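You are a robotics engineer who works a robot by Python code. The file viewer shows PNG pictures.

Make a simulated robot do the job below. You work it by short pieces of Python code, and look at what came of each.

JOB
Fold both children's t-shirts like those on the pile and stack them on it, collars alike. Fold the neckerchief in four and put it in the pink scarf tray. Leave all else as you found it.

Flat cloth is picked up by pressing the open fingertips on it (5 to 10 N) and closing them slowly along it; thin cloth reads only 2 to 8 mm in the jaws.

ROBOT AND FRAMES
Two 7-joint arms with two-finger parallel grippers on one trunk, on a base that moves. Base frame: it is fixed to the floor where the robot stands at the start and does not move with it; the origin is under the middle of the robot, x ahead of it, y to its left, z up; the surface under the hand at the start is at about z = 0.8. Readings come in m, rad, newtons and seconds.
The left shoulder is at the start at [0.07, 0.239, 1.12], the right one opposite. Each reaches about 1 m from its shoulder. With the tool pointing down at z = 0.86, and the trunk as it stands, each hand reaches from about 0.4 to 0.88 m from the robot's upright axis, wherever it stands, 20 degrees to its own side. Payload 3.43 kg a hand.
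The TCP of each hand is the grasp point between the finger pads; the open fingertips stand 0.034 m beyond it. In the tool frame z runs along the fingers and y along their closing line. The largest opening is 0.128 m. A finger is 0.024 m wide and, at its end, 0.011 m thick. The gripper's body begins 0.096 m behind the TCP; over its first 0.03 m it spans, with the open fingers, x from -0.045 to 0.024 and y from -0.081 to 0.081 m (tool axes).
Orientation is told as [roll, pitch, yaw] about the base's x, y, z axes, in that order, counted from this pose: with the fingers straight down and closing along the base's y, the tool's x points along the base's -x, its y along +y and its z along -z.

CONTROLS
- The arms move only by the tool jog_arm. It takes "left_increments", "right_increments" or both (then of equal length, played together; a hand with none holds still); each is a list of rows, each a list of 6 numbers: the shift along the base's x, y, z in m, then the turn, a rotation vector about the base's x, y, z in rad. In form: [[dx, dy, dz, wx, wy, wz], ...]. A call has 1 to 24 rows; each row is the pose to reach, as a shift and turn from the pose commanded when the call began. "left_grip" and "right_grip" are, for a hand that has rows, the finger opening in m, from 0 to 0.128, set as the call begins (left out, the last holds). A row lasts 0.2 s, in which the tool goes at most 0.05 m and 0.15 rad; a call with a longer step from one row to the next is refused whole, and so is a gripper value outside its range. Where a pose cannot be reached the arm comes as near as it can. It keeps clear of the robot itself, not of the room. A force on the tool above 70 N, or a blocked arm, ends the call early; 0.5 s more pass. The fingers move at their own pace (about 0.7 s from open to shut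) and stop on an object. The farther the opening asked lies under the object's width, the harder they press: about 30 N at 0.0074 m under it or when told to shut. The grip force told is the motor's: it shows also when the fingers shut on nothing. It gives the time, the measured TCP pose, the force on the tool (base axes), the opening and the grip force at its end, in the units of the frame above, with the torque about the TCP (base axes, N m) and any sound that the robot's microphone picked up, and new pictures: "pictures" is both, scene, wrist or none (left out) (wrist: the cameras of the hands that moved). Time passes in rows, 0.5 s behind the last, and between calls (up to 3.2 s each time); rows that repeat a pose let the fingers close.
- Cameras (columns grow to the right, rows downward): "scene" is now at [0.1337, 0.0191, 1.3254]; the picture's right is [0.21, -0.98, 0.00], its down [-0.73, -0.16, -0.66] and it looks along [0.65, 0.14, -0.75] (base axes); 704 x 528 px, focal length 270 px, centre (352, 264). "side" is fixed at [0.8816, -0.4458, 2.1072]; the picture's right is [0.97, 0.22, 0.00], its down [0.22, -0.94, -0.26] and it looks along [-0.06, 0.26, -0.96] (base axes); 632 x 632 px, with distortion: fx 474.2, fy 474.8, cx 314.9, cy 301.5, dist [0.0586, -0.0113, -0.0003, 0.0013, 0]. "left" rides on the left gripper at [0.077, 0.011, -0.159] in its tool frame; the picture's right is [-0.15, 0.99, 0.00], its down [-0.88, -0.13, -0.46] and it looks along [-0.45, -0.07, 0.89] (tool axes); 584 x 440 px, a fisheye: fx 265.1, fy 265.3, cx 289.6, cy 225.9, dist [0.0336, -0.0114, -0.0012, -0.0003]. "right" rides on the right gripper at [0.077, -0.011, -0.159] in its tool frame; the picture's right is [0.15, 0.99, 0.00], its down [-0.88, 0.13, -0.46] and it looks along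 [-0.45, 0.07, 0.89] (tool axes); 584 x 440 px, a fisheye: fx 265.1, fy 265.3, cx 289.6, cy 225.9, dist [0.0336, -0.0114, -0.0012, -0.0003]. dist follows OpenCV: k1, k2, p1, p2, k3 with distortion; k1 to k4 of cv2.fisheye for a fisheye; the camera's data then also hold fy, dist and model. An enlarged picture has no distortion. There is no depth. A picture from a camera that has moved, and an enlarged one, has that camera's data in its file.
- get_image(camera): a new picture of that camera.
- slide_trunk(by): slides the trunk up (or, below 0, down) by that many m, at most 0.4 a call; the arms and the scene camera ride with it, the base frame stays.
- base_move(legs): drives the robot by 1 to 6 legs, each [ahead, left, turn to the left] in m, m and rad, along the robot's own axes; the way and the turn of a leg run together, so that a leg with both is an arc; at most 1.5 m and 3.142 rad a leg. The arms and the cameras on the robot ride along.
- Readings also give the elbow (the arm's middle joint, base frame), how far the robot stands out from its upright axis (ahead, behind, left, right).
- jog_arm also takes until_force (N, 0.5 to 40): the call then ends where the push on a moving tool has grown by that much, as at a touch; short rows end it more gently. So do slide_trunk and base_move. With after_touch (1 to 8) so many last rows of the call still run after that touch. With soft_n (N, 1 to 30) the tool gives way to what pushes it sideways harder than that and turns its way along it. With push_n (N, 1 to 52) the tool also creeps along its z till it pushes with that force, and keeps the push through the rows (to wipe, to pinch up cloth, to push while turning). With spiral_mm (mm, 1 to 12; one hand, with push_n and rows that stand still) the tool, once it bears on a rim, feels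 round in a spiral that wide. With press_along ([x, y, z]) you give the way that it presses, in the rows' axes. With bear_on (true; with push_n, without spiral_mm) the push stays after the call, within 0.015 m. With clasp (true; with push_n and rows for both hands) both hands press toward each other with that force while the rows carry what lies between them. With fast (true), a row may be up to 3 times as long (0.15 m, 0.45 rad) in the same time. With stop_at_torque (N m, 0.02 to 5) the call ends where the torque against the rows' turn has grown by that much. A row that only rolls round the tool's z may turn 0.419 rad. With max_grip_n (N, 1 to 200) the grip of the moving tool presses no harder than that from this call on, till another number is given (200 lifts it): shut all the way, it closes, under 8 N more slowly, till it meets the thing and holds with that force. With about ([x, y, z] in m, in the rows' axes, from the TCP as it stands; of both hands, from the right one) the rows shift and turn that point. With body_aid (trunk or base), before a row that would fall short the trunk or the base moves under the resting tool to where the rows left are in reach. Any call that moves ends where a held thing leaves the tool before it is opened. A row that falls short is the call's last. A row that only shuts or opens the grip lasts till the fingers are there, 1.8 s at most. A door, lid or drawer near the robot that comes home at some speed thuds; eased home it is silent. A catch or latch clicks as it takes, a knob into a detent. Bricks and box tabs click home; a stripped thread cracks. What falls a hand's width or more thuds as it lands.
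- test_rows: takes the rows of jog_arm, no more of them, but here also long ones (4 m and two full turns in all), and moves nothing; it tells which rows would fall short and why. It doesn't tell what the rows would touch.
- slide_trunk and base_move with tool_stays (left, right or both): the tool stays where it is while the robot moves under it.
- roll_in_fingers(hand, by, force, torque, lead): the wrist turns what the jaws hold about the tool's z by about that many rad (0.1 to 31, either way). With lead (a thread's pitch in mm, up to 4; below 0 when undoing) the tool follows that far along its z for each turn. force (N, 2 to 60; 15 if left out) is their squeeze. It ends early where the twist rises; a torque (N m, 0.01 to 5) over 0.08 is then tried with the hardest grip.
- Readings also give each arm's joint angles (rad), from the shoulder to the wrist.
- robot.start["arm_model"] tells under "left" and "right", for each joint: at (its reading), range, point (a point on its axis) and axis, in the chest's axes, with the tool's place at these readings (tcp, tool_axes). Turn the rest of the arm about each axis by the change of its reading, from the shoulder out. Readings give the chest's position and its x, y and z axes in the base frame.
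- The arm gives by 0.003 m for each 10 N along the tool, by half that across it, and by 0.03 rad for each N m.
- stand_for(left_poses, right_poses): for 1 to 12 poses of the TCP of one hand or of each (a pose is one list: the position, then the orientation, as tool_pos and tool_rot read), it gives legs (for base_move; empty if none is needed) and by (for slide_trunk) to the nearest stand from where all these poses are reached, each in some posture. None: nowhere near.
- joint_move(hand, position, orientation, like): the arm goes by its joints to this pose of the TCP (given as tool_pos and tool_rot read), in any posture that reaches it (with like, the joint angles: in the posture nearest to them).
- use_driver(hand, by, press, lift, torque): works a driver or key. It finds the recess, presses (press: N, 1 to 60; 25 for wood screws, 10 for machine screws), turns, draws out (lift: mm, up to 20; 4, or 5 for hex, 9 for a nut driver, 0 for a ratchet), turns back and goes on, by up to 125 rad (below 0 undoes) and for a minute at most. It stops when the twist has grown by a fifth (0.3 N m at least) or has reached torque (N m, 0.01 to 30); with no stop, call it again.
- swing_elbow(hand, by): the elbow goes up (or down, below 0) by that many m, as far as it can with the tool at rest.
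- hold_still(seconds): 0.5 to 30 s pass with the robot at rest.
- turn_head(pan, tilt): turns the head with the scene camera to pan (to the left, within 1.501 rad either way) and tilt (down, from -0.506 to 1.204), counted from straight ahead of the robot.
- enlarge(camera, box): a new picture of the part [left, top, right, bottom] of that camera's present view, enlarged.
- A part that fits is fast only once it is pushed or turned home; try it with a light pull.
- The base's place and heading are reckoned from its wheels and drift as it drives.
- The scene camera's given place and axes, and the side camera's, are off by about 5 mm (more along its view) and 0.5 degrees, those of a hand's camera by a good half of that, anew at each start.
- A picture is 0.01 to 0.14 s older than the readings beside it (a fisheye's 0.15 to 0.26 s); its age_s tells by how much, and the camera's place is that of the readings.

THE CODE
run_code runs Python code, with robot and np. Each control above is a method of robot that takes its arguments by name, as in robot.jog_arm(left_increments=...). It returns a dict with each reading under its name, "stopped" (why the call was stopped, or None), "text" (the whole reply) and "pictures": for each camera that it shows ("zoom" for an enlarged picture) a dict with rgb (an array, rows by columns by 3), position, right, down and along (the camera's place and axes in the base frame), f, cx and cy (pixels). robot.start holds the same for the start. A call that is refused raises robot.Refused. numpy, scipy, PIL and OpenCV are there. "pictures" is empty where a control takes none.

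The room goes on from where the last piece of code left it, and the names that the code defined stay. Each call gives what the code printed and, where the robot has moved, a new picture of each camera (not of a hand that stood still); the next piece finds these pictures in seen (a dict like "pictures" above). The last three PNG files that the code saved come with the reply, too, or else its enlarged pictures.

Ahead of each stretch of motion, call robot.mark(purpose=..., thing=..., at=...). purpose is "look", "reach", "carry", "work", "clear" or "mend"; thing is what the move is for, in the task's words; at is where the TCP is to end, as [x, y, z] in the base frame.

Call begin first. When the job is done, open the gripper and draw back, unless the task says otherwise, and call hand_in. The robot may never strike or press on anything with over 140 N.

Request:
begin()

```text
The code runs in /workdir/runs/start0.
time: 0.0
left_tool_pos: [0.4366, 0.3736, 1.014]
left_tool_rot: [-0.001, -0.001, 0.001]
left_force: [0.0, 0.5, -0.4]
left_torque: [0.0, 0.0, 0.01]
left_grip_width: 0.1285
left_finger_force: 0.1
left_joint angles: [-0.377, 2.15, 0.454, 2.215, 2.016, -1.267, 0.817]
left_elbow: [0.1886, 0.589, 1.3415]
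right_tool_pos: [0.4408, -0.0223, 1.0493]
right_tool_rot: [0.0, 0.001, -0.002]
right_force: [-0.1, -0.4, -0.9]
right_torque: [-0.02, -0.03, 0.01]
right_grip_width: 0.1279
right_finger_force: 0.2
right_joint angles: [1.705, 0.318, -1.227, 2.058, -1.271, 1.843, -1.337]
right_elbow: [0.482, -0.3442, 1.1879]
trunk travel left (down, up): [-0.6, 0.34]
robot x, y, heading: [-0.0012, -0.0028, -0.006]
stands out: [0.558, 0.299, 0.679, 0.415]
chest position: [0.0037, 0.0038, 1.12]
chest axes: [[1.0, 0.0, -0.0034], [0.0, 1.0, -0.0013], [0.0034, 0.0013, 1.0]]
head pan, tilt: [0.215, 0.84]
at 0 s; pictures: scene, right, left, side
```

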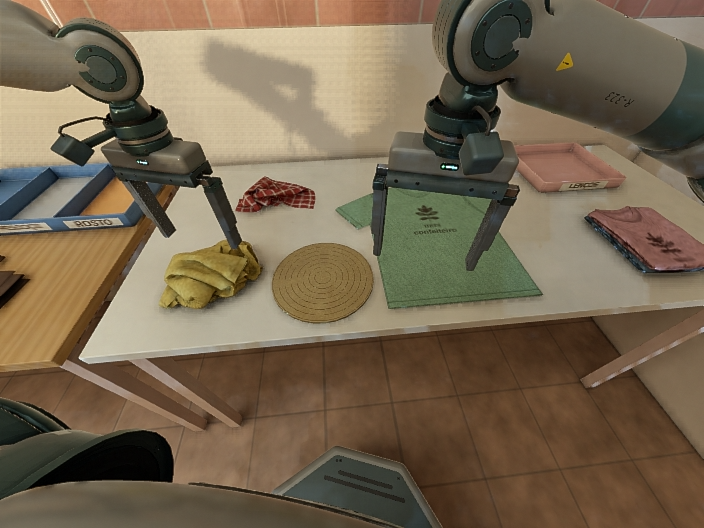

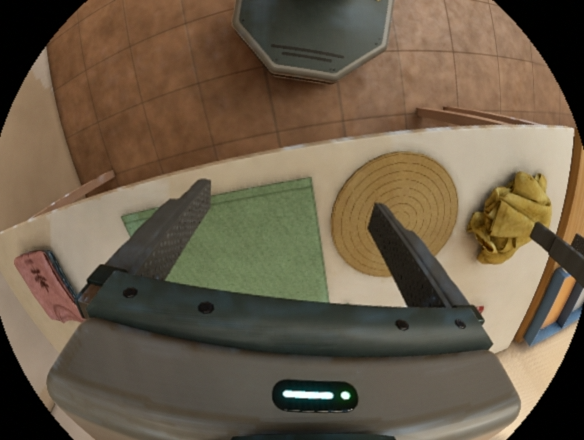

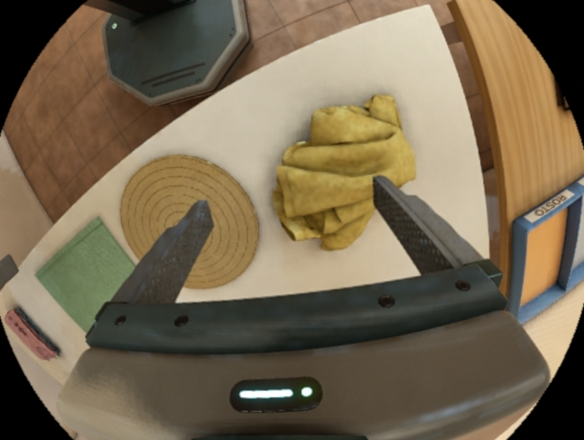

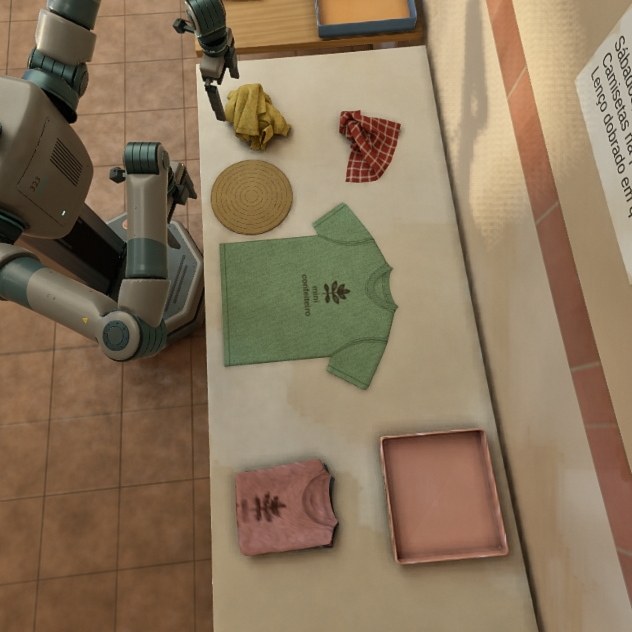

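```python
import json
print(robot.start.keys())
for k,v in robot.start['pictures'].items():
    print(k, {a:(b if a!='rgb' else b.shape) for a,b in v.items()})
r1=robot.enlarge(camera='side', box=[210,430,370,590])
r2=robot.enlarge(camera='side', box=[200,180,420,400])
r3=robot.enlarge(camera='side', box=[200,50,420,210])
print({a:(b if a!='rgb' else b.shape) for a,b in r1['pictures']['zoom'].items()})
print(robot.start['arm_model'])
```

```text
dict_keys(['stopped', 'text', 'time', 'left_tool_pos', 'left_tool_rot', 'left_force', 'left_torque', 'left_grip_width', 'left_finger_force', 'left_joint angles', 'left_elbow', 'right_tool_pos', 'right_tool_rot', 'right_force', 'right_torque', 'right_grip_width', 'right_finger_force', 'right_joint angles', 'right_elbow', 'trunk travel left (down, up)', 'robot x, y, heading', 'stands out', 'chest position', 'chest axes', 'head pan, tilt', 'pictures', 'arm_model'])
scene {'position': array([0.1337, 0.0191, 1.3254]), 'right': array([ 2.136e-01, -9.769e-01,  6.000e-04]), 'down': array([-0.7298, -0.16  , -0.6646]), 'along': array([ 0.6494,  0.1416, -0.7472]), 'f': 270.3, 'cx': 352.0, 'cy': 264.0, 'age_s': 0.049, 'rgb': (528, 704, 3)}
right {'position': array([ 0.364 , -0.0331,  1.2077]), 'right': array([-1.449e-01,  9.895e-01,  9.000e-04]), 'down': array([0.8812, 0.1286, 0.455 ]), 'along': array([ 0.45  ,  0.0666, -0.8905]), 'f': 265.1, 'cx': 289.6, 'cy': 225.9, 'fy': 265.3, 'dist': array([ 0.0336, -0.0114, -0.0012, -0.0003]), 'model': 'fisheye', 'age_s': 0.164, 'rgb': (440, 584, 3)}
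left {'position': array([0.3612, 0.3849, 1.1724]), 'right': array([ 0.1434,  0.9896, -0.0011]), 'down': array([ 0.8806, -0.1271,  0.4565]), 'along': array([ 0.4516, -0.0664, -0.8897]), 'f': 265.1, 'cx': 289.6, 'cy': 225.9, 'fy': 265.3, 'dist': array([ 0.0336, -0.0114, -0.0012, -0.0003]), 'model': 'fisheye', 'age_s': 0.252, 'rgb': (440, 584, 3)}
side {'position': array([ 0.8816, -0.4458,  2.1072]), 'right': array([0.9745, 0.2245, 0.    ]), 'down': array([ 0.2166, -0.94  , -0.2636]), 'along': array([-0.0592,  0.2568, -0.9646]), 'f': 474.2, 'cx': 314.9, 'cy': 301.5, 'fy': 474.8, 'dist': array([ 0.0586, -0.0113, -0.0003,  0.0013,  0.    ]), 'model': 'radial', 'age_s': 0.032, 'rgb': (632, 632, 3)}
{'position': array([ 0.8816, -0.4458,  2.1072]), 'right': array([0.9745, 0.2245, 0.    ]), 'down': array([ 0.2166, -0.94  , -0.2636]), 'along': array([-0.0592,  0.2568, -0.9646]), 'f': 1883.0, 'cx': 414.3, 'cy': -498.8, 'age_s': 0.032, 'rgb': (632, 632, 3)}
{'left': {'at': [-0.37751, 2.15112, 0.45466, 2.21535, 2.0162, -1.26624, 0.81751], 'range': [[-1.15192, 2.96706], [-0.40143, 2.56563], [-2.56563, 2.56563], [0.03491, 2.51327], [-2.86234, 2.86234], [-2.00713, 2.00713], [-3.00197, 3.00197]], 'point': [[0.0662, 0.1618, 0.0008], [0.0662, 0.238, 0.0009], [0.0919, 0.3453, 0.0666], [0.1836, 0.5881, 0.2204], [0.2785, 0.5304, 0.2021], [0.4285, 0.3714, 0.1342], [0.4289, 0.3715, 0.0792]], 'axis': [[0.0, -1.0, -0.0013], [0.9309, 0.0005, -0.3654], [-0.2003, -0.8356, -0.5115], [0.1342, 0.4937, -0.8592], [-0.6555, 0.6945, 0.2967], [-0.7285, -0.685, -0.006], [-0.0066, -0.0017, 1.0]], 'slides': [False, False, False, False, False, False, False], 'tcp': [0.4301, 0.3718, -0.1018], 'tool_axes': [[-1.0, -0.0013, -0.0066], [-0.0013, 1.0, 0.0017], [0.0066, 0.0017, -1.0]]}, 'right': {'at': [1.70554, 0.31817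, -1.22766, 2.05757, -1.27077, 1.84342, -1.33692], 'range': [[-1.15192, 2.96706], [-0.40143, 2.56563], [-2.56563, 2.56563], [0.03491, 2.51327], [-2.86234, 2.86234], [-2.00713, 2.00713], [-3.00197, 3.00197]], 'point': [[0.0662, -0.1648, 0.0004], [0.0662, -0.2409, 0.0003], [0.1871, -0.2812, 0.017], [0.4772, -0.3459, 0.0684], [0.484, -0.2404, 0.107], [0.433, -0.026, 0.1689], [0.4333, -0.0259, 0.1139]], 'axis': [[0.0, -1.0, -0.0013], [0.1377, 0.0013, -0.9905], [0.9407, -0.313, 0.1304], [-0.234, -0.3208, 0.9178], [-0.2231, 0.9365, 0.2705], [-0.9732, -0.23, -0.0064], [0.0059, 0.0027, -1.0]], 'slides': [False, False, False, False, False, False, False], 'tcp': [0.4344, -0.0254, -0.0671], 'tool_axes': [[-1.0, 0.0018, -0.0059], [0.0018, 1.0, 0.0027], [0.0059, 0.0027, -1.0]]}}
at 0 s; pictures: 002_zoom.png, 003_zoom.png, 004_zoom.png
```

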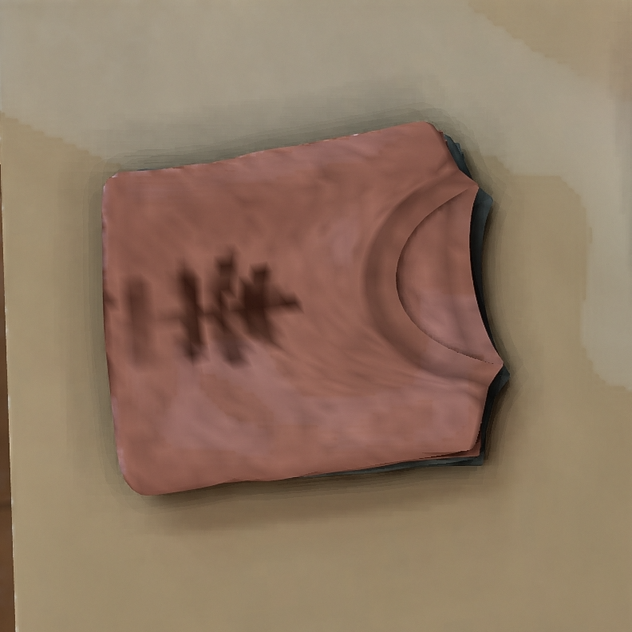

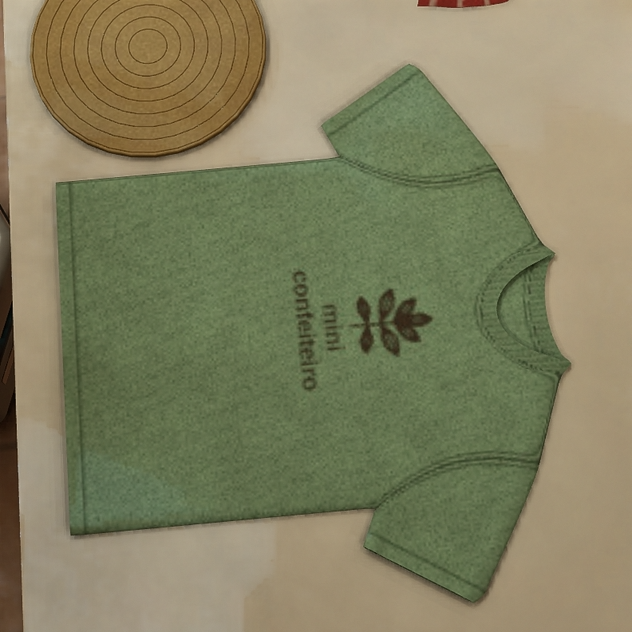

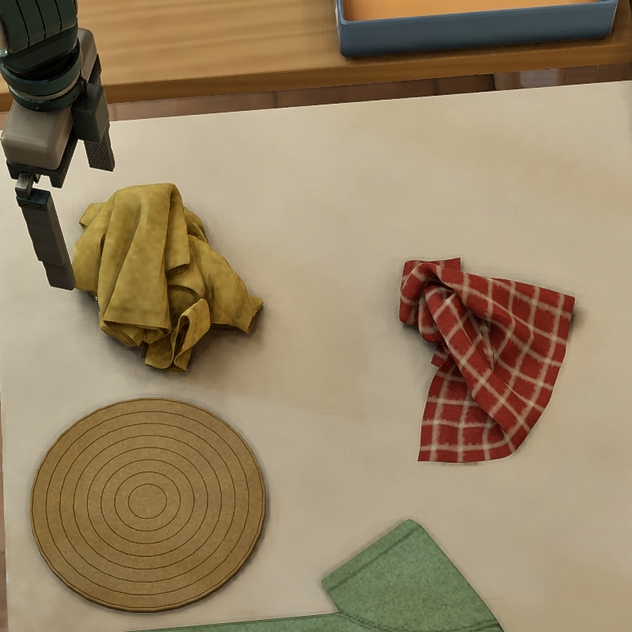

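```python
r1=robot.enlarge(camera='side', box=[500,0,632,300])
r2=robot.enlarge(camera='scene', box=[570,180,704,290])
r3=robot.enlarge(camera='scene', box=[490,120,650,220])
```

```text
at 0 s; pictures: 005_zoom.png, 006_zoom.png, 007_zoom.png
```

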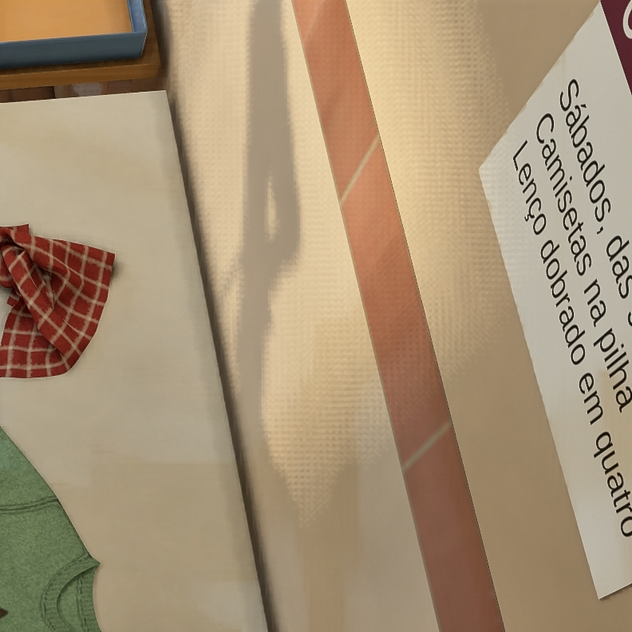

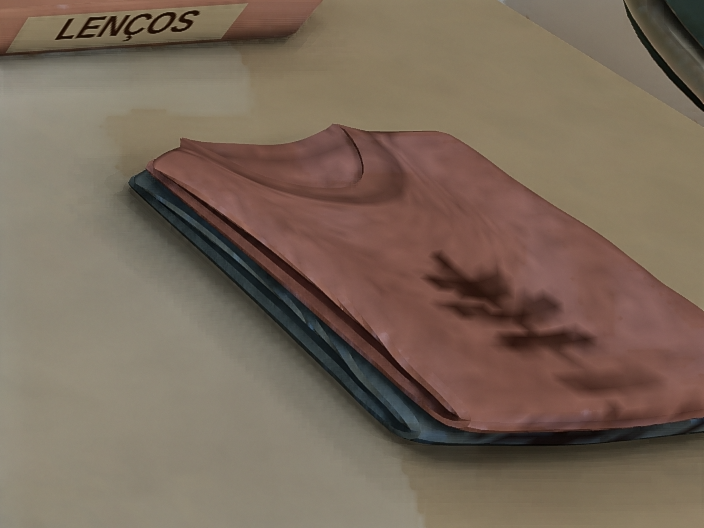

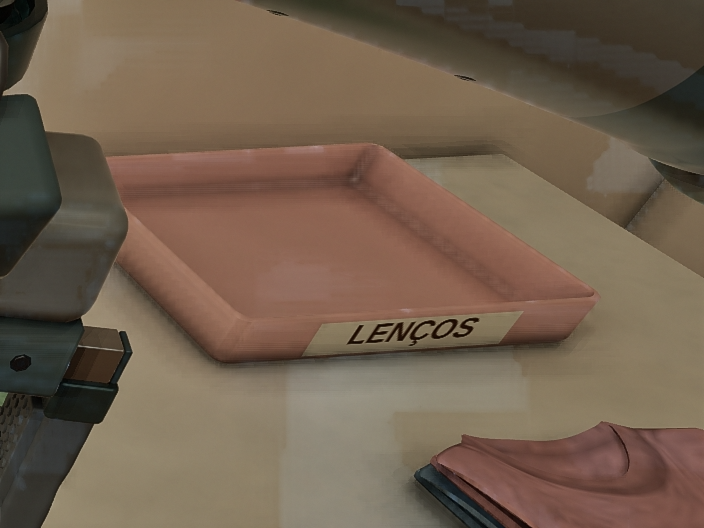

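```python
import cv2
from PIL import Image
from scipy.spatial.transform import Rotation as Rot
def camR(c): 
    R=np.array([c['right'],c['down'],c['along']],float)
    U,_,Vt=np.linalg.svd(R); return U@Vt
def proj(c,P):
    P=np.asarray(P,float); sh=P.shape[:-1]
    Q=(P.reshape(-1,3)-c['position'])@camR(c).T
    m=c.get('model'); fx=c['f']; fy=c.get('fy',fx)
    z=np.maximum(Q[:,2],1e-6)
    x=Q[:,0]/z; y=Q[:,1]/z
    if m=='fisheye':
        r=np.hypot(Q[:,0],Q[:,1])+1e-12; th=np.arctan2(r,Q[:,2]); k=c['dist']
        td=th*(1+k[0]*th**2+k[1]*th**4+k[2]*th**6+k[3]*th**8)
        x=Q[:,0]/r*td; y=Q[:,1]/r*td
    elif m=='radial':
        k1,k2,p1,p2,k3=c['dist']; r2=x*x+y*y
        d=1+k1*r2+k2*r2**2+k3*r2**3
        x,y=x*d+2*p1*x*y+p2*(r2+2*x*x), y*d+p1*(r2+2*y*y)+2*p2*x*y
    return np.stack([fx*x+c['cx'],fy*y+c['cy']],-1).reshape(sh+(2,))
def ray(c,u,v):
    m=c.get('model'); fx=c['f']; fy=c.get('fy',fx)
    K=np.array([[fx,0,c['cx']],[0,fy,c['cy']],[0,0,1.]])
    p=np.array([[[u,v]]],float)
    if m=='fisheye': x,y=cv2.fisheye.undistortPoints(p,K,np.array(c['dist'],float))[0,0]
    elif m=='radial': x,y=cv2.undistortPoints(p,K,np.array(c['dist'],float))[0,0]
    else: x,y=(u-c['cx'])/fx,(v-c['cy'])/fy
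    d=camR(c).T@np.array([x,y,1.]); return d/np.linalg.norm(d)
def onz(c,u,v,z=0.8):
    d=ray(c,u,v); t=(z-c['position'][2])/d[2]; return c['position']+t*d
def tri(obs):
    A=np.zeros((3,3)); b=np.zeros(3)
    for c,u,v in obs:
        d=ray(c,u,v); M=np.eye(3)-np.outer(d,d); A+=M; b+=M@c['position']
    P=np.linalg.solve(A,b)
    res=[np.linalg.norm(np.cross(P-c['position'],ray(c,u,v))) for c,u,v in obs]
    return P,np.round(res,4)
S0=robot.start['pictures']
np.set_printoptions(precision=4,suppress=True)
sc,sd=S0['scene'],S0['side']
# common points
print('hem R', tri([(sc,541,294),(sd,224.5,366)]))
print('hem L', tri([(sc,388,309),(sd,219.5,243.5)]))
print('mat c', tri([(sc,323,276),(sd,251,196)]))
print('sleeve', tri([(sc,335,209),(sd,343.5,202.5)]))
print('table corner', onz(sd,426,45), onz(sd,198,66), onz(sd,213,630), onz(sd,538,630), onz(sc,80,358), onz(sc,704,303), onz(sc,604,144))
```

```text
hem R (array([ 0.5973, -0.3361,  0.7983]), array([0.0047, 0.0047]))
hem L (array([0.4832, 0.0124, 0.7888]), array([0.0031, 0.0031]))
mat c (array([0.5376, 0.1821, 0.7975]), array([0.0004, 0.0004]))
sleeve (array([0.8156, 0.225 , 0.7941]), array([0.0013, 0.0013]))
table corner [0.9602 0.8322 0.8   ] [0.2535 0.5879 0.8   ] [ 0.7468 -0.9317  0.8   ] [ 1.4867 -0.7554  0.8   ] [0.2306 0.5929 0.8   ] [ 0.6466 -0.7005  0.8   ] [ 1.498  -0.7932  0.8   ]
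at 0 s; pictures: none, as the robot has not moved
```

```python
TH=np.radians(18.0)
U=np.array([np.cos(TH),np.sin(TH),0]); V=np.array([-np.sin(TH),np.cos(TH),0]); Z=np.array([0,0,1.])
ZT=0.797
def W(u,v,z): return u*U+v*V+z*Z
def T(P): P=np.asarray(P,float); return np.array([P@U,P@V,P[2]])
def ortho(c,u0,u1,v0,v1,z=None,res=0.001,grid=0.05,name=None):
    # picture up = +u (wall), picture left = +v
    z=ZT if z is None else z
    us=np.arange(u1,u0,-res); vs=np.arange(v1,v0,-res)
    P=us[:,None,None]*U+vs[None,:,None]*V+z*Z
    px=proj(c,P).astype(np.float32)
    im=cv2.remap(np.ascontiguousarray(c['rgb']),px[...,0],px[...,1],cv2.INTER_CUBIC)
    raw=im.copy()
    if grid:
        ov=im.copy()
        for g in np.arange(np.ceil(u0/grid)*grid,u1,grid):
            r=int(round((u1-g)/res)); cv2.line(ov,(0,r),(im.shape[1],r),(0,255,255),1)
        for g in np.arange(np.ceil(v0/grid)*grid,v1,grid):
            r=int(round((v1-g)/res)); cv2.line(ov,(r,0),(r,im.shape[0]),(0,255,255),1)
        im=cv2.addWeighted(ov,0.3,im,0.7,0)
        for g in np.arange(np.ceil(u0/grid)*grid,u1,grid):
            r=int(round((u1-g)/res)); cv2.putText(im,'%.2f'%g,(2,r-2),0,0.38,(0,0,160),1,cv2.LINE_AA)
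        for g in np.arange(np.ceil(v0/grid)*grid,v1,grid):
            r=int(round((v1-g)/res)); cv2.putText(im,'%.2f'%g,(r-14,12),0,0.38,(0,0,160),1,cv2.LINE_AA)
    if name: Image.fromarray(im).save(name)
    return raw
ortho(sd,0.35,1.25,-1.15,0.65,res=0.0013,grid=0.1,name='top.png')
ortho(sc,0.35,1.25,-1.15,0.65,res=0.0013,grid=0.1,name='top_sc.png')
```

```text
at 0 s; pictures: top.png, top_sc.png
```

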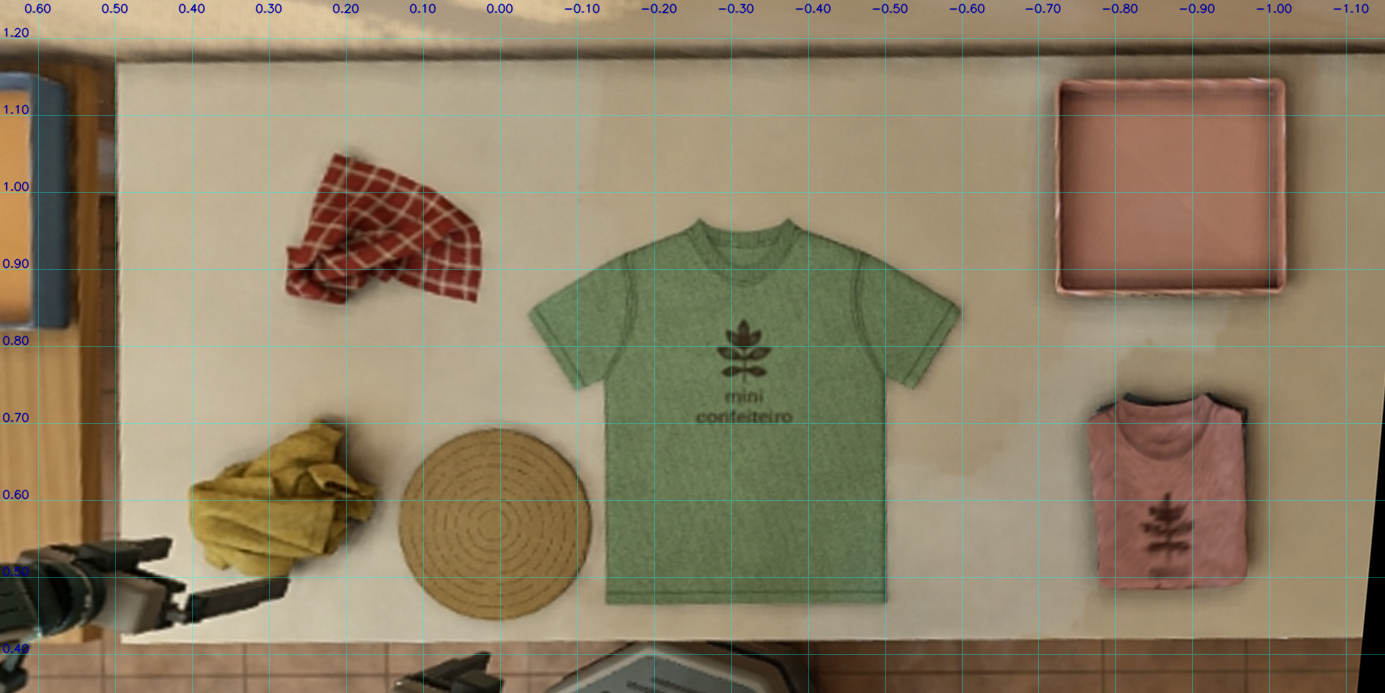

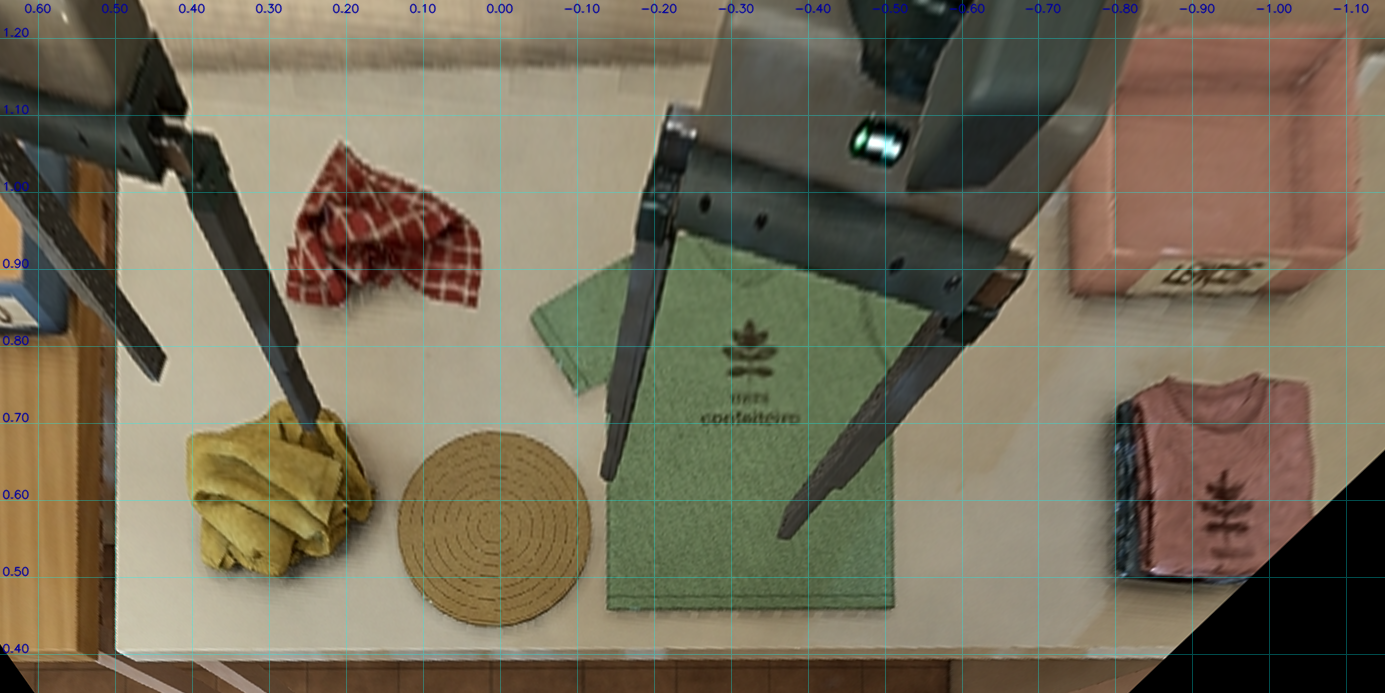

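```python
AM=robot.start['arm_model']
def fk_chest(h,q,pts=False):
    m=AM[h]; R=np.eye(3); t=np.zeros(3); P=[];A=[]
    for i in range(7):
        a=np.array(m['axis'][i]); a=a/np.linalg.norm(a); p=np.array(m['point'][i])
        P.append(R@p+t); A.append(R@a)
        Ri=Rot.from_rotvec(a*(q[i]-m['at'][i])).as_matrix()
        t=t+R@(p-Ri@p); R=R@Ri
    tcp=R@np.array(m['tcp'])+t; Rt=R@np.array(m['tool_axes']).T
    return (tcp,Rt,np.array(P),np.array(A)) if pts else (tcp,Rt)
for h in ('left','right'):
    tcp,Rt,P,A=fk_chest(h,np.zeros(7),True)
    print(h,'zero pose'); print(np.c_[P,A]); print(tcp); print(Rt)
# pile and tray by triangulation
zp=robot.enlarge(camera='side', box=[210,430,370,590])['pictures']['zoom']
zs=robot.enlarge(camera='scene', box=[570,180,704,290])['pictures']['zoom']
for nm,a,b in [('collarL',(478,187),(181,139)),('collarR',(504,365),(335,124)),('cornerL',(430,122),(150,165)),('blue',(447,134),(130,181))]:
    P,res=tri([(zp,*a),(zs,*b)]); print(nm,T(P),res)
```

```text
left zero pose
[[ 0.0662  0.1618  0.0008  0.     -1.     -0.0013]
 [ 0.0662  0.238   0.0009  1.      0.      0.0035]
 [ 0.0666  0.2382 -0.1275 -0.0034 -0.0013  1.    ]
 [ 0.1002  0.2385 -0.4273 -0.     -1.     -0.0013]
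 [ 0.0679  0.2387 -0.5351 -0.0034 -0.0012  1.    ]
 [ 0.0687  0.2389 -0.764  -0.     -1.     -0.0012]
 [ 0.0689  0.239  -0.819  -0.0033 -0.0012  1.    ]]
[ 0.0695  0.2392 -1.    ]
[[-1.      0.0001  0.0033]
 [ 0.0001  1.      0.0012]
 [-0.0033  0.0012 -1.    ]]
right zero pose
[[ 0.0662 -0.1648  0.0004  0.     -1.     -0.0013]
 [ 0.0662 -0.2409  0.0003 -1.      0.     -0.0034]
 [ 0.0666 -0.2408 -0.1282  0.0034  0.0013 -1.    ]
 [ 0.1003 -0.2405 -0.428  -0.0001 -1.     -0.0012]
 [ 0.068  -0.2403 -0.5358  0.0034  0.0012 -1.    ]
 [ 0.0688 -0.24   -0.7647 -0.0002 -1.     -0.0012]
 [ 0.0691 -0.24   -0.8197  0.0034  0.0012 -1.    ]]
[ 0.0697 -0.2397 -1.0007]
[[-1.      0.0002  0.0034]
 [ 0.0002  1.      0.0012]
 [-0.0034  0.0012 -1.    ]]
collarL [ 0.7261 -0.8099  0.8295] [0.0075 0.0075]
collarR [ 0.7312 -0.9161  0.8298] [0.0085 0.0085]
cornerL [ 0.6992 -0.7675  0.8332] [0.0073 0.0073]
blue [ 0.7098 -0.7769  0.8117] [0.0071 0.0071]
at 0 s; pictures: 008_zoom.png, 009_zoom.png
```

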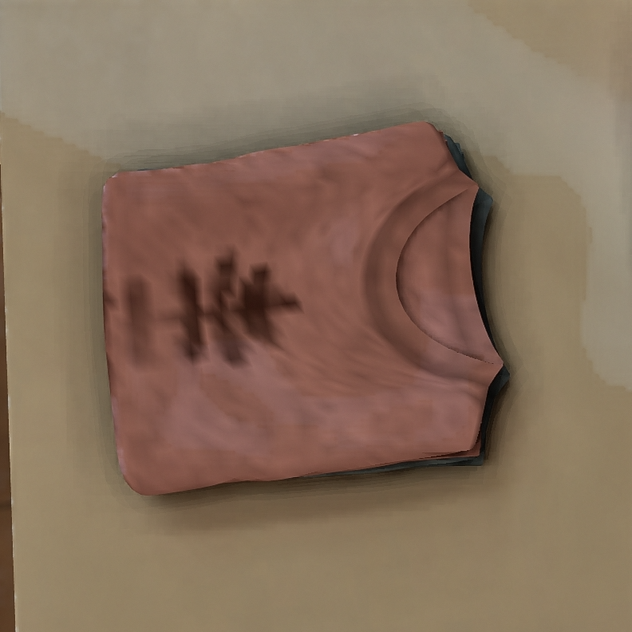

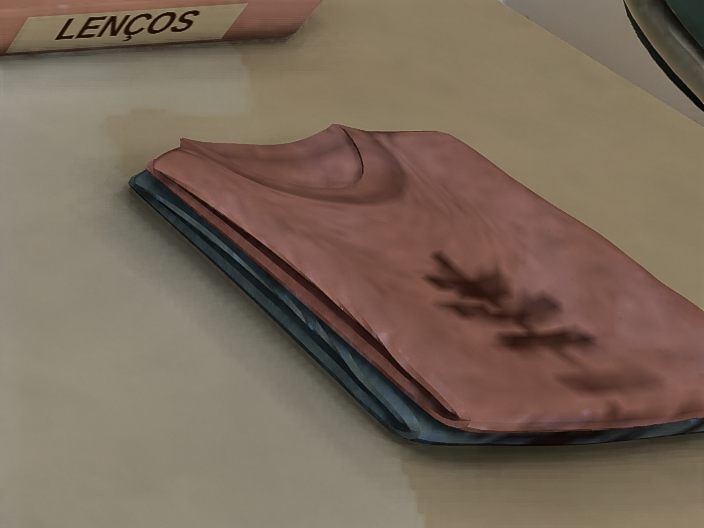

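```python
r1=robot.enlarge(camera='side', box=[0,60,300,360])
r2=robot.enlarge(camera='left', box=[250,80,440,260])
r3=robot.enlarge(camera='side', box=[205,65,305,165])
ZL0=r2['pictures']['zoom']; ZS0=r3['pictures']['zoom']
```

```text
at 0 s; pictures: 010_zoom.png, 011_zoom.png, 012_zoom.png
```

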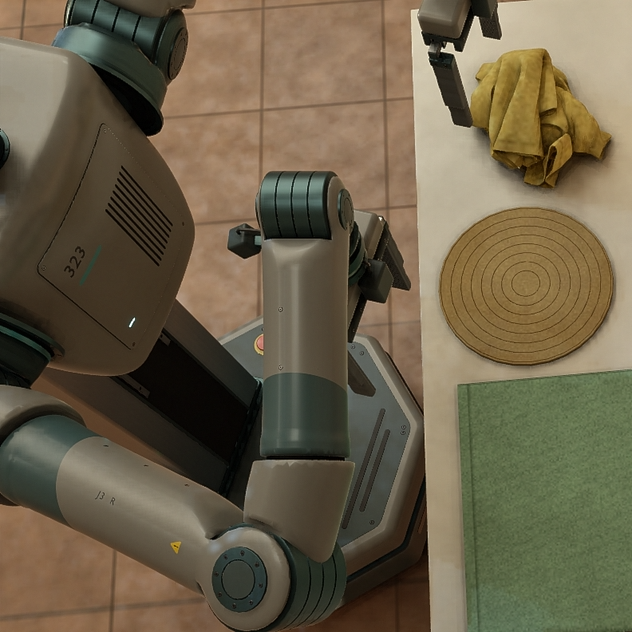

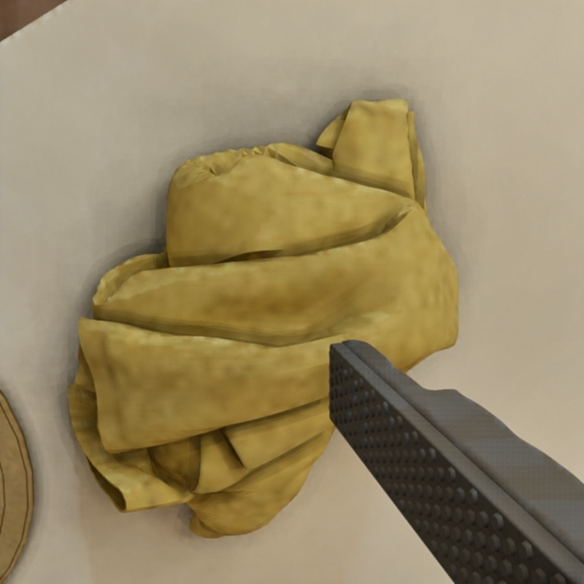

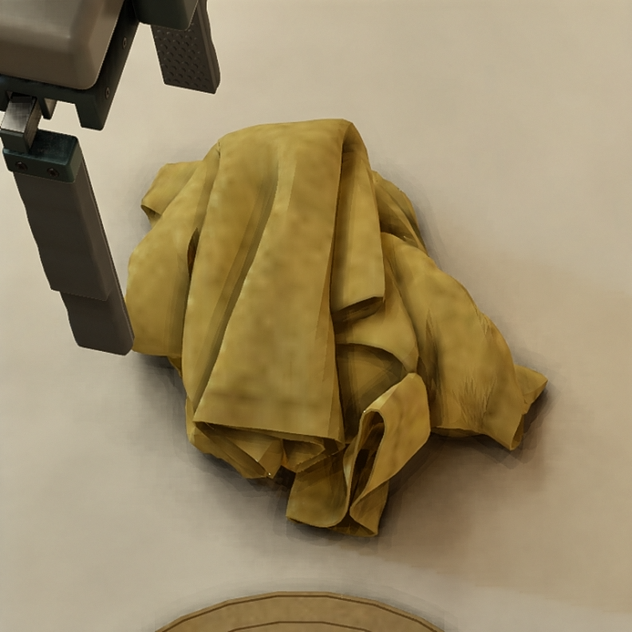

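```python
from scipy.spatial.transform import Slerp
R0=np.diag([-1.,1,-1])
ST=dict(robot.start)
def rpy2R(r): return Rot.from_euler('xyz',r).as_matrix()@R0
def R2rpy(R): return Rot.from_matrix(R@R0).as_euler('xyz')
def ori(yaw,tilt=0,tdir=0):
    # yaw (deg, table frame; 0: closing along v, camera on the robot's side); fingers lean by tilt toward table direction tdir (0=+u, 90=+v)
    R=Rot.from_euler('z',TH+np.radians(yaw)).as_matrix()@R0
    a=TH+np.radians(tdir); d=np.array([np.cos(a),np.sin(a),0]); ax=np.cross([0,0,-1.],d)
    return Rot.from_rotvec(ax*np.radians(tilt)).as_matrix()@R
def cur(h): return np.array(ST[h+'_tool_pos'],float), rpy2R(ST[h+'_tool_rot'])
def upd(r):
    for k,v in r.items():
        if k not in('pictures',): ST[k]=v
    return r
def show(r=None):
    r=r or ST
    for h in('left','right'):
        if h+'_tool_pos' in r:
            print(h,'uvz',T(r[h+'_tool_pos']).round(4),'F',np.round(r[h+'_force'],1),'w',r[h+'_grip_width'],'gf',r[h+'_finger_force'],'q',np.round(r[h+'_joint angles'],2),'elb',T(r[h+'_elbow']).round(2))
    print('t',r.get('time'),'stopped',r.get('stopped'))
def rows_from(p0,R0_,poses):
    return [list(map(float,np.r_[p-p0,Rot.from_matrix(R@R0_.T).as_rotvec()])) for p,R in poses]
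def basepose():
    x,y,h=ST['robot x, y, heading']; return np.array([x,y,0.]),h
def test(L=None,Rr=None,stand=None,dz=0):
    # stand=(u,v,heading deg in table frame): emulate by moving the targets
    kw={}
    for h,ps in(('left',L),('right',Rr)):
        if ps is None: continue
        if stand is not None or dz:
            b,hd=basepose()
            if stand is None: s,hs=b,hd
            else: s,hs=W(stand[0],stand[1],0),TH+np.radians(stand[2])
            M=Rot.from_euler('z',hd-hs).as_matrix()
            ps=[(M@(p-s)+b-dz*Z,M@R) for p,R in ps]
        kw[h+'_increments']=rows_from(*cur(h),ps)
    try:
        r=robot.test_rows(**kw); return r['text']
    except robot.Refused as e: return 'REFUSED '+str(e)
def flip_poses(s):
    yaw=-90*s; vc=-0.318; v2=-0.44; d=0.15*s
    return [(W(0.90,vc+d,0.92),ori(yaw)),(W(0.90,vc+d,0.83),ori(yaw)),(W(0.85,vc+d,1.1),ori(yaw,20)),(W(0.9,v2+d,1.36),ori(yaw,45)),(W(1.05,v2+d,1.34),ori(yaw,55)),
            (W(0.8,v2+d,1.05),ori(yaw,20)),(W(0.6,v2+d,0.86),ori(yaw,0)),(W(0.52,v2+d,0.84),ori(yaw,-10))]
for u0 in (0.1,0.17):
  for dz in (0.1,0.25):
    print(u0,dz,test(flip_poses(1),flip_poses(-1),(u0,-0.39,0),dz)); print()
```

```text
0.1 0.1 left hand would fall short: row 1, 2, 3, 4, 5, 6, 7, 8 (row 1: joint 1, 2 at its end (1 is at the shoulder); short by 0.153 m and 0.541 rad; another posture of the arm reaches the last pose; with body_aid the robot looks for a place from which the rows are in reach)
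right hand would fall short: row 1, 2, 3, 4, 5, 6, 7, 8 (row 1: joint 7 at its end (1 is at the shoulder); short by 0.16 m and 0.593 rad; another posture of the arm reaches the last pose; with body_aid the robot looks for a place from which the rows are in reach)

0.1 0.25 left hand would fall short: row 1, 2, 3, 4, 5, 6, 7, 8 (row 1: joint 1, 2 at its end (1 is at the shoulder); short by 0.228 m and 0.681 rad; another posture of the arm reaches the last pose; with body_aid the robot looks for a place from which the rows are in reach)
right hand would fall short: row 1, 2, 3, 4, 5, 6, 7, 8 (row 1: joint 7 at its end (1 is at the shoulder); short by 0.197 m and 0.593 rad; another posture of the arm reaches the last pose; with body_aid the robot looks for a place from which the rows are in reach)

0.17 0.1 left hand would fall short: row 1, 2, 3, 4, 5, 6, 7, 8 (row 1: joint 1, 2 at its end (1 is at the shoulder); short by 0.101 m and 0.401 rad; another posture of the arm reaches the last pose; with body_aid the robot looks for a place from which the rows are in reach)
right hand would fall short: row 1, 2, 3, 4, 5, 6, 7, 8 (row 1: joint 7 at its end (1 is at the shoulder); short by 0.121 m and 0.489 rad; another posture of the arm reaches the last pose; with body_aid the robot looks for a place from which the rows are in reach)

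0.17 0.25 left hand would fall short: row 1, 2, 3, 4, 5, 6, 7, 8 (row 1: joint 1, 2 at its end (1 is at the shoulder); short by 0.183 m and 0.611 rad; another posture of the arm reaches the last pose; with body_aid the robot looks for a place from which the rows are in reach)
right hand would fall short: row 1, 2, 3, 4, 5, 6, 7 (row 1: joint 7 at its end (1 is at the shoulder); short by 0.156 m and 0.506 rad; another posture of the arm reaches the last pose; with body_aid the robot looks for a place from which the rows are in reach)
at 0 s; pictures: scene, side
```

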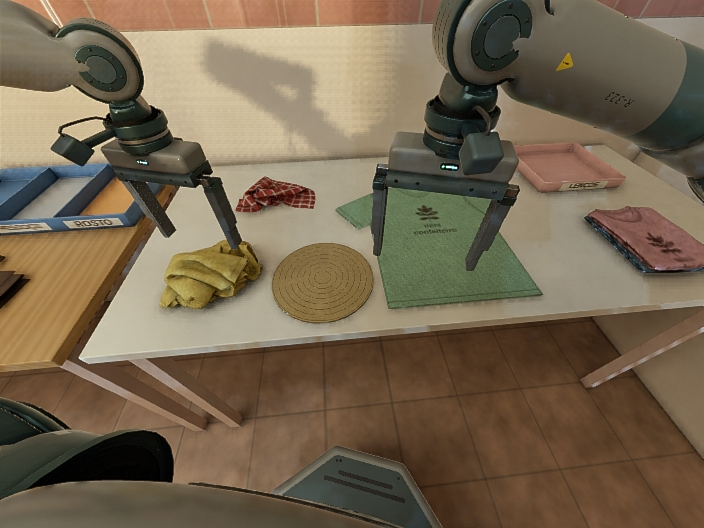

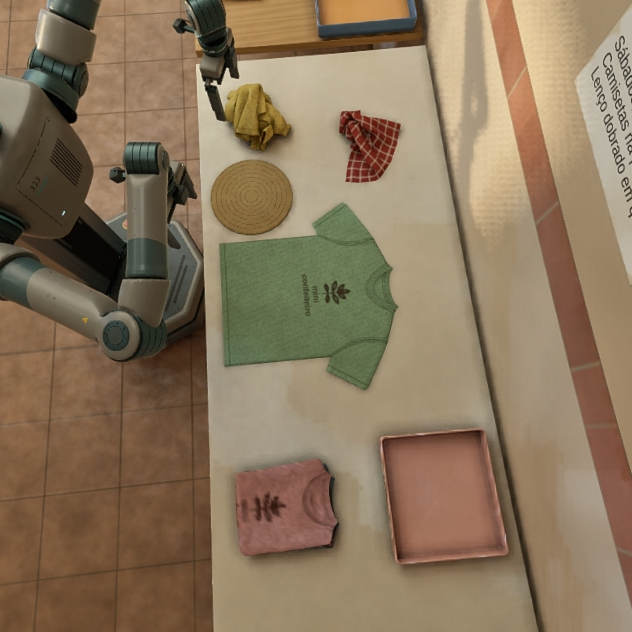

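```python
RNG=np.array(AM['left']['range'])
def chest_for(stand,cz):
    hs=TH+np.radians(stand[2]); M=Rot.from_euler('z',hs).as_matrix()
    return W(stand[0],stand[1],cz)+M@np.array([0.005,0.0066,0]), M@np.array([[1,0,0.0034],[0,1,0.0013],[-0.0034,-0.0013,1]])
def chest_now():
    return np.array(ST['chest position'],float), np.array(ST['chest axes'],float).T
def ik(h,p,R,ch,q0,qpref=None,it=80,wn=0.15):
    c,M=ch; pt=M.T@(p-c); Rt=M.T@R; q=np.array(q0,float)
    for k in range(it):
        t,Rq,P,A=fk_chest(h,q,True)
        e=np.r_[pt-t,0.3*Rot.from_matrix(Rt@Rq.T).as_rotvec()]
        J=np.r_[np.cross(A,t-P).T,0.3*A.T]
        Ji=J.T@np.linalg.inv(J@J.T+2e-4*np.eye(6))
        dq=Ji@e
        if qpref is not None and k<it-20: dq+=(np.eye(7)-Ji@J)@(wn*np.array([1,1,1,0,1,0,0])*(qpref-q))
        n=np.abs(dq).max()
        if n>0.3: dq*=0.3/n
        q=np.clip(q+dq,RNG[:,0]+0.02,RNG[:,1]-0.02)
        if qpref is None and np.linalg.norm(e)<1e-4: break
    t,Rq,P,A=fk_chest(h,q,True)
    return q,np.linalg.norm(pt-t),np.linalg.norm(Rot.from_matrix(Rt@Rq.T).as_rotvec()),(M@P.T).T+c
QN=np.array([0.6,0.6,-0.5,1.4,0.5,-1.3,0.0])
def seq(h,ps,stand,cz,q0=None,verbose=True):
    ch=chest_for(stand,cz); q=QN.copy() if q0 is None else np.array(q0); out=[]
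    for p,R in ps:
        q,e,er,P=ik(h,p,R,ch,q,QN); out.append((q,e,er,P))
        if verbose: print(h[0],T(p).round(2),'q',q.round(2),'err %.3f %.2f'%(e,er),'elb',T(P[3]).round(2))
    return out
for cz in (1.25,1.38):
    print('cz',cz)
    seq('left',flip_poses(1),(0.15,-0.39,0),cz); seq('right',flip_poses(-1),(0.15,-0.39,0),cz)
```

```text
cz 1.25
l [ 0.9  -0.17  0.92] q [ 1.01  0.21 -0.49  1.11  0.57 -1.97 -1.21] err 0.000 0.00 elb [ 0.59 -0.07  1.05]
l [ 0.9  -0.17  0.83] q [ 0.93  0.2  -0.53  1.    0.55 -1.79 -1.25] err 0.000 0.00 elb [ 0.58 -0.08  1.02]
l [ 0.85 -0.17  1.1 ] q [ 1.19  0.5  -0.75  1.72  0.95 -1.99 -0.76] err 0.001 0.00 elb [0.59 0.04 1.13]
l [ 0.9  -0.29  1.36] q [ 1.57  0.19 -0.71  1.53  0.67 -1.99 -0.8 ] err 0.004 0.02 elb [ 0.65 -0.08  1.27]
l [ 1.05 -0.29  1.34] q [ 1.51  0.06 -0.6   1.09  0.34 -1.54 -1.07] err 0.000 0.00 elb [ 0.65 -0.14  1.25]
l [ 0.8  -0.29  1.05] q [ 1.16  0.36 -0.93  1.85  0.91 -1.99 -0.47] err 0.001 0.00 elb [ 0.6  -0.02  1.1 ]
l [ 0.6  -0.29  0.86] q [ 0.77  0.45 -1.06  2.13  0.98 -1.99 -0.2 ] err 0.000 0.00 elb [0.51 0.01 0.98]
l [ 0.52 -0.29  0.84] q [ 0.71  0.47 -1.12  2.21  1.11 -1.99 -0.07] err 0.000 0.00 elb [0.49 0.02 0.96]
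r [ 0.9  -0.47  0.92] q [ 1.06  0.01 -0.58  1.01  0.54 -1.93 -1.06] err 0.000 0.00 elb [ 0.61 -0.61  1.06]
r [ 0.9  -0.47  0.83] q [ 0.98 -0.   -0.61  0.88  0.5  -1.75 -1.1 ] err 0.000 0.00 elb [ 0.59 -0.61  1.03]
r [ 0.85 -0.47  1.1 ] q [ 1.26  0.28 -0.89  1.64  0.91 -1.99 -0.58] err 0.001 0.01 elb [ 0.63 -0.72  1.14]
r [ 0.9  -0.59  1.36] q [ 1.52  0.37 -0.61  1.6   0.73 -1.99 -0.93] err 0.002 0.01 elb [ 0.63 -0.76  1.26]
r [ 1.05 -0.59  1.34] q [ 1.47  0.21 -0.52  1.17  0.41 -1.55 -1.2 ] err 0.000 0.00 elb [ 0.64 -0.7   1.24]
r [ 0.8  -0.59  1.05] q [ 1.07  0.55 -0.77  1.91  0.94 -1.99 -0.64] err 0.001 0.00 elb [ 0.56 -0.83  1.09]
r [ 0.6  -0.59  0.86] q [ 0.62  0.66 -0.83  2.21  0.99 -1.99 -0.42] err 0.000 0.00 elb [ 0.45 -0.87  0.98]
r [ 0.52 -0.59  0.84] q [ 0.57  0.7  -0.9   2.29  1.13 -1.99 -0.29] err 0.000 0.00 elb [ 0.42 -0.88  0.97]
cz 1.38
l [ 0.9  -0.17  0.92] q [ 0.91  0.18 -0.55  0.92  0.53 -1.7  -1.27] err 0.000 0.00 elb [ 0.57 -0.08  1.14]
l [ 0.9  -0.17  0.83] q [ 0.91  0.12 -0.56  0.63  0.51 -1.44 -1.35] err 0.000 0.00 elb [ 0.57 -0.11  1.14]
l [ 0.85 -0.17  1.1 ] q [ 0.83  0.36 -0.5   1.72  0.57 -1.96 -1.  ] err 0.000 0.00 elb [ 0.54 -0.01  1.13]
l [ 0.9  -0.29  1.36] q [ 1.25  0.17 -0.62  1.72  0.43 -1.99 -0.86] err 0.001 0.00 elb [ 0.63 -0.09  1.27]
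l [ 1.05 -0.29  1.34] q [ 1.28  0.11 -0.65  1.26  0.28 -1.46 -1.  ] err 0.000 0.00 elb [ 0.64 -0.12  1.28]
l [ 0.8  -0.29  1.05] q [ 0.77  0.22 -0.69  1.81  0.46 -1.97 -0.78] err 0.000 0.00 elb [ 0.53 -0.07  1.09]
l [ 0.6  -0.29  0.86] q [ 0.37  0.31 -0.81  1.93  0.51 -1.94 -0.64] err 0.000 0.00 elb [ 0.39 -0.04  1.  ]
l [ 0.52 -0.29  0.84] q [ 0.3   0.34 -0.85  1.98  0.63 -1.99 -0.54] err 0.000 0.00 elb [ 0.36 -0.03  0.99]
r [ 0.9  -0.47  0.92] q [ 0.96 -0.02 -0.62  0.79  0.49 -1.65 -1.13] err 0.000 0.00 elb [ 0.59 -0.6   1.16]
r [ 0.9  -0.47  0.83] q [ 1.   -0.12 -0.6   0.37  0.46 -1.33 -1.25] err 0.000 0.00 elb [ 0.59 -0.56  1.17]
r [ 0.85 -0.47  1.1 ] q [ 0.9   0.15 -0.66  1.64  0.48 -1.98 -0.84] err 0.000 0.00 elb [ 0.57 -0.67  1.14]
r [ 0.9  -0.59  1.36] q [ 1.19  0.33 -0.47  1.79  0.5  -1.98 -1.01] err 0.000 0.00 elb [ 0.61 -0.75  1.25]
r [ 1.05 -0.59  1.34] q [ 1.23  0.27 -0.55  1.34  0.37 -1.45 -1.12] err 0.000 0.00 elb [ 0.62 -0.72  1.27]
r [ 0.8  -0.59  1.05] q [ 0.7   0.4  -0.55  1.87  0.55 -1.94 -0.91] err 0.000 0.00 elb [ 0.5  -0.78  1.09]
r [ 0.6  -0.59  0.86] q [ 0.3   0.5  -0.66  2.    0.61 -1.88 -0.77] err 0.000 0.00 elb [ 0.36 -0.81  1.02]
r [ 0.52 -0.59  0.84] q [ 0.19  0.52 -0.66  2.05  0.68 -1.96 -0.72] err 0.000 0.00 elb [ 0.32 -0.82  1.01]
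at 0 s; pictures: none, as the robot has not moved
```

```python
def leg_to(stand):
    b,hd=basepose(); d=(W(stand[0],stand[1],0)-b)[:2]; th=TH+np.radians(stand[2])-hd
    c,s=np.cos(hd),np.sin(hd); d=np.array([[c,s],[-s,c]])@d
    if abs(th)>1e-4:
        Vm=np.array([[np.sin(th),-(1-np.cos(th))],[1-np.cos(th),np.sin(th)]])/th; d=np.linalg.solve(Vm,d)
    return [float(d[0]),float(d[1]),float(th)]
def stand_now():
    b,hd=basepose(); t=T(b); return (round(t[0],4),round(t[1],4),round(np.degrees(hd-TH),2))
def mark(p,th,at): robot.mark(purpose=p,thing=th,at=[float(x) for x in at])
mark('reach','green t-shirt',W(0.90,-0.165,0.87))
r=upd(robot.slide_trunk(by=0.24)); show(r)
lg=leg_to((0.16,-0.39,0)); print(lg)
r=upd(robot.base_move(legs=[lg])); show(r); print(stand_now())
r=upd(robot.turn_head(pan=0.0,tilt=0.92)); print(r['text'])
```

```text
left uvz [0.5324 0.2217 1.2519] F [-0.8 -0.4 -0.2] w 0.1285 gf 0.0 q [-0.38  2.15  0.46  2.22  2.02 -1.27  0.82] elb [0.36 0.5  1.58]
right uvz [ 0.4142 -0.1587  1.2888] F [ 0.8  0.3 -0.4] w 0.1279 gf 0.1 q [ 1.71  0.32 -1.23  2.06 -1.27  1.84 -1.34] elb [ 0.35 -0.47  1.42]
t 3.6 stopped None
[0.22268444563878845, -0.3584565126797561, 0.3201592653589793]
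left uvz [ 0.6053 -0.0217  1.2522] F [-0.2 -0.5  0. ] w 0.1285 gf 0.0 q [-0.38  2.15  0.46  2.22  2.02 -1.27  0.82] elb [0.36 0.2  1.58]
right uvz [ 0.6061 -0.418   1.2896] F [ 0.9  0.1 -1.1] w 0.1279 gf 0.1 q [ 1.71  0.32 -1.23  2.06 -1.27  1.84 -1.34] elb [ 0.64 -0.74  1.43]
t 6.7 stopped None
(np.float64(0.1661), np.float64(-0.3899), np.float64(-0.75))
time: 7.8
left_tool_pos: [0.581, 0.1703, 1.2534]
left_tool_rot: [-0.002, 0.002, 0.306]
left_force: [-0.1, -0.4, -0.1]
left_torque: [-0.01, -0.02, 0.0]
left_grip_width: 0.1285
left_finger_force: 0.1
left_joint angles: [-0.377, 2.15, 0.456, 2.217, 2.018, -1.269, 0.817]
left_elbow: [0.2773, 0.2974, 1.578]
right_tool_pos: [0.7049, -0.209, 1.2895]
right_tool_rot: [-0.001, 0.0, 0.304]
right_force: [0.9, -0.2, 0.1]
right_torque: [-0.02, -0.05, 0.02]
right_grip_width: 0.1279
right_finger_force: 0.0
right_joint angles: [1.707, 0.319, -1.227, 2.058, -1.269, 1.845, -1.337]
right_elbow: [0.8382, -0.5025, 1.4256]
trunk travel left (down, up): [-0.84, 0.1]
robot x, y, heading: [0.2785, -0.3195, 0.301]
stands out: [0.558, 0.299, 0.68, 0.414]
chest position: [0.2793, -0.3165, 1.3588]
chest axes: [[0.954, 0.2999, -0.0034], [-0.2999, 0.954, -0.0014], [0.0029, 0.0024, 1.0]]
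head pan, tilt: [0.002, 0.918]
at 8 s; pictures: scene, right, left, side
```

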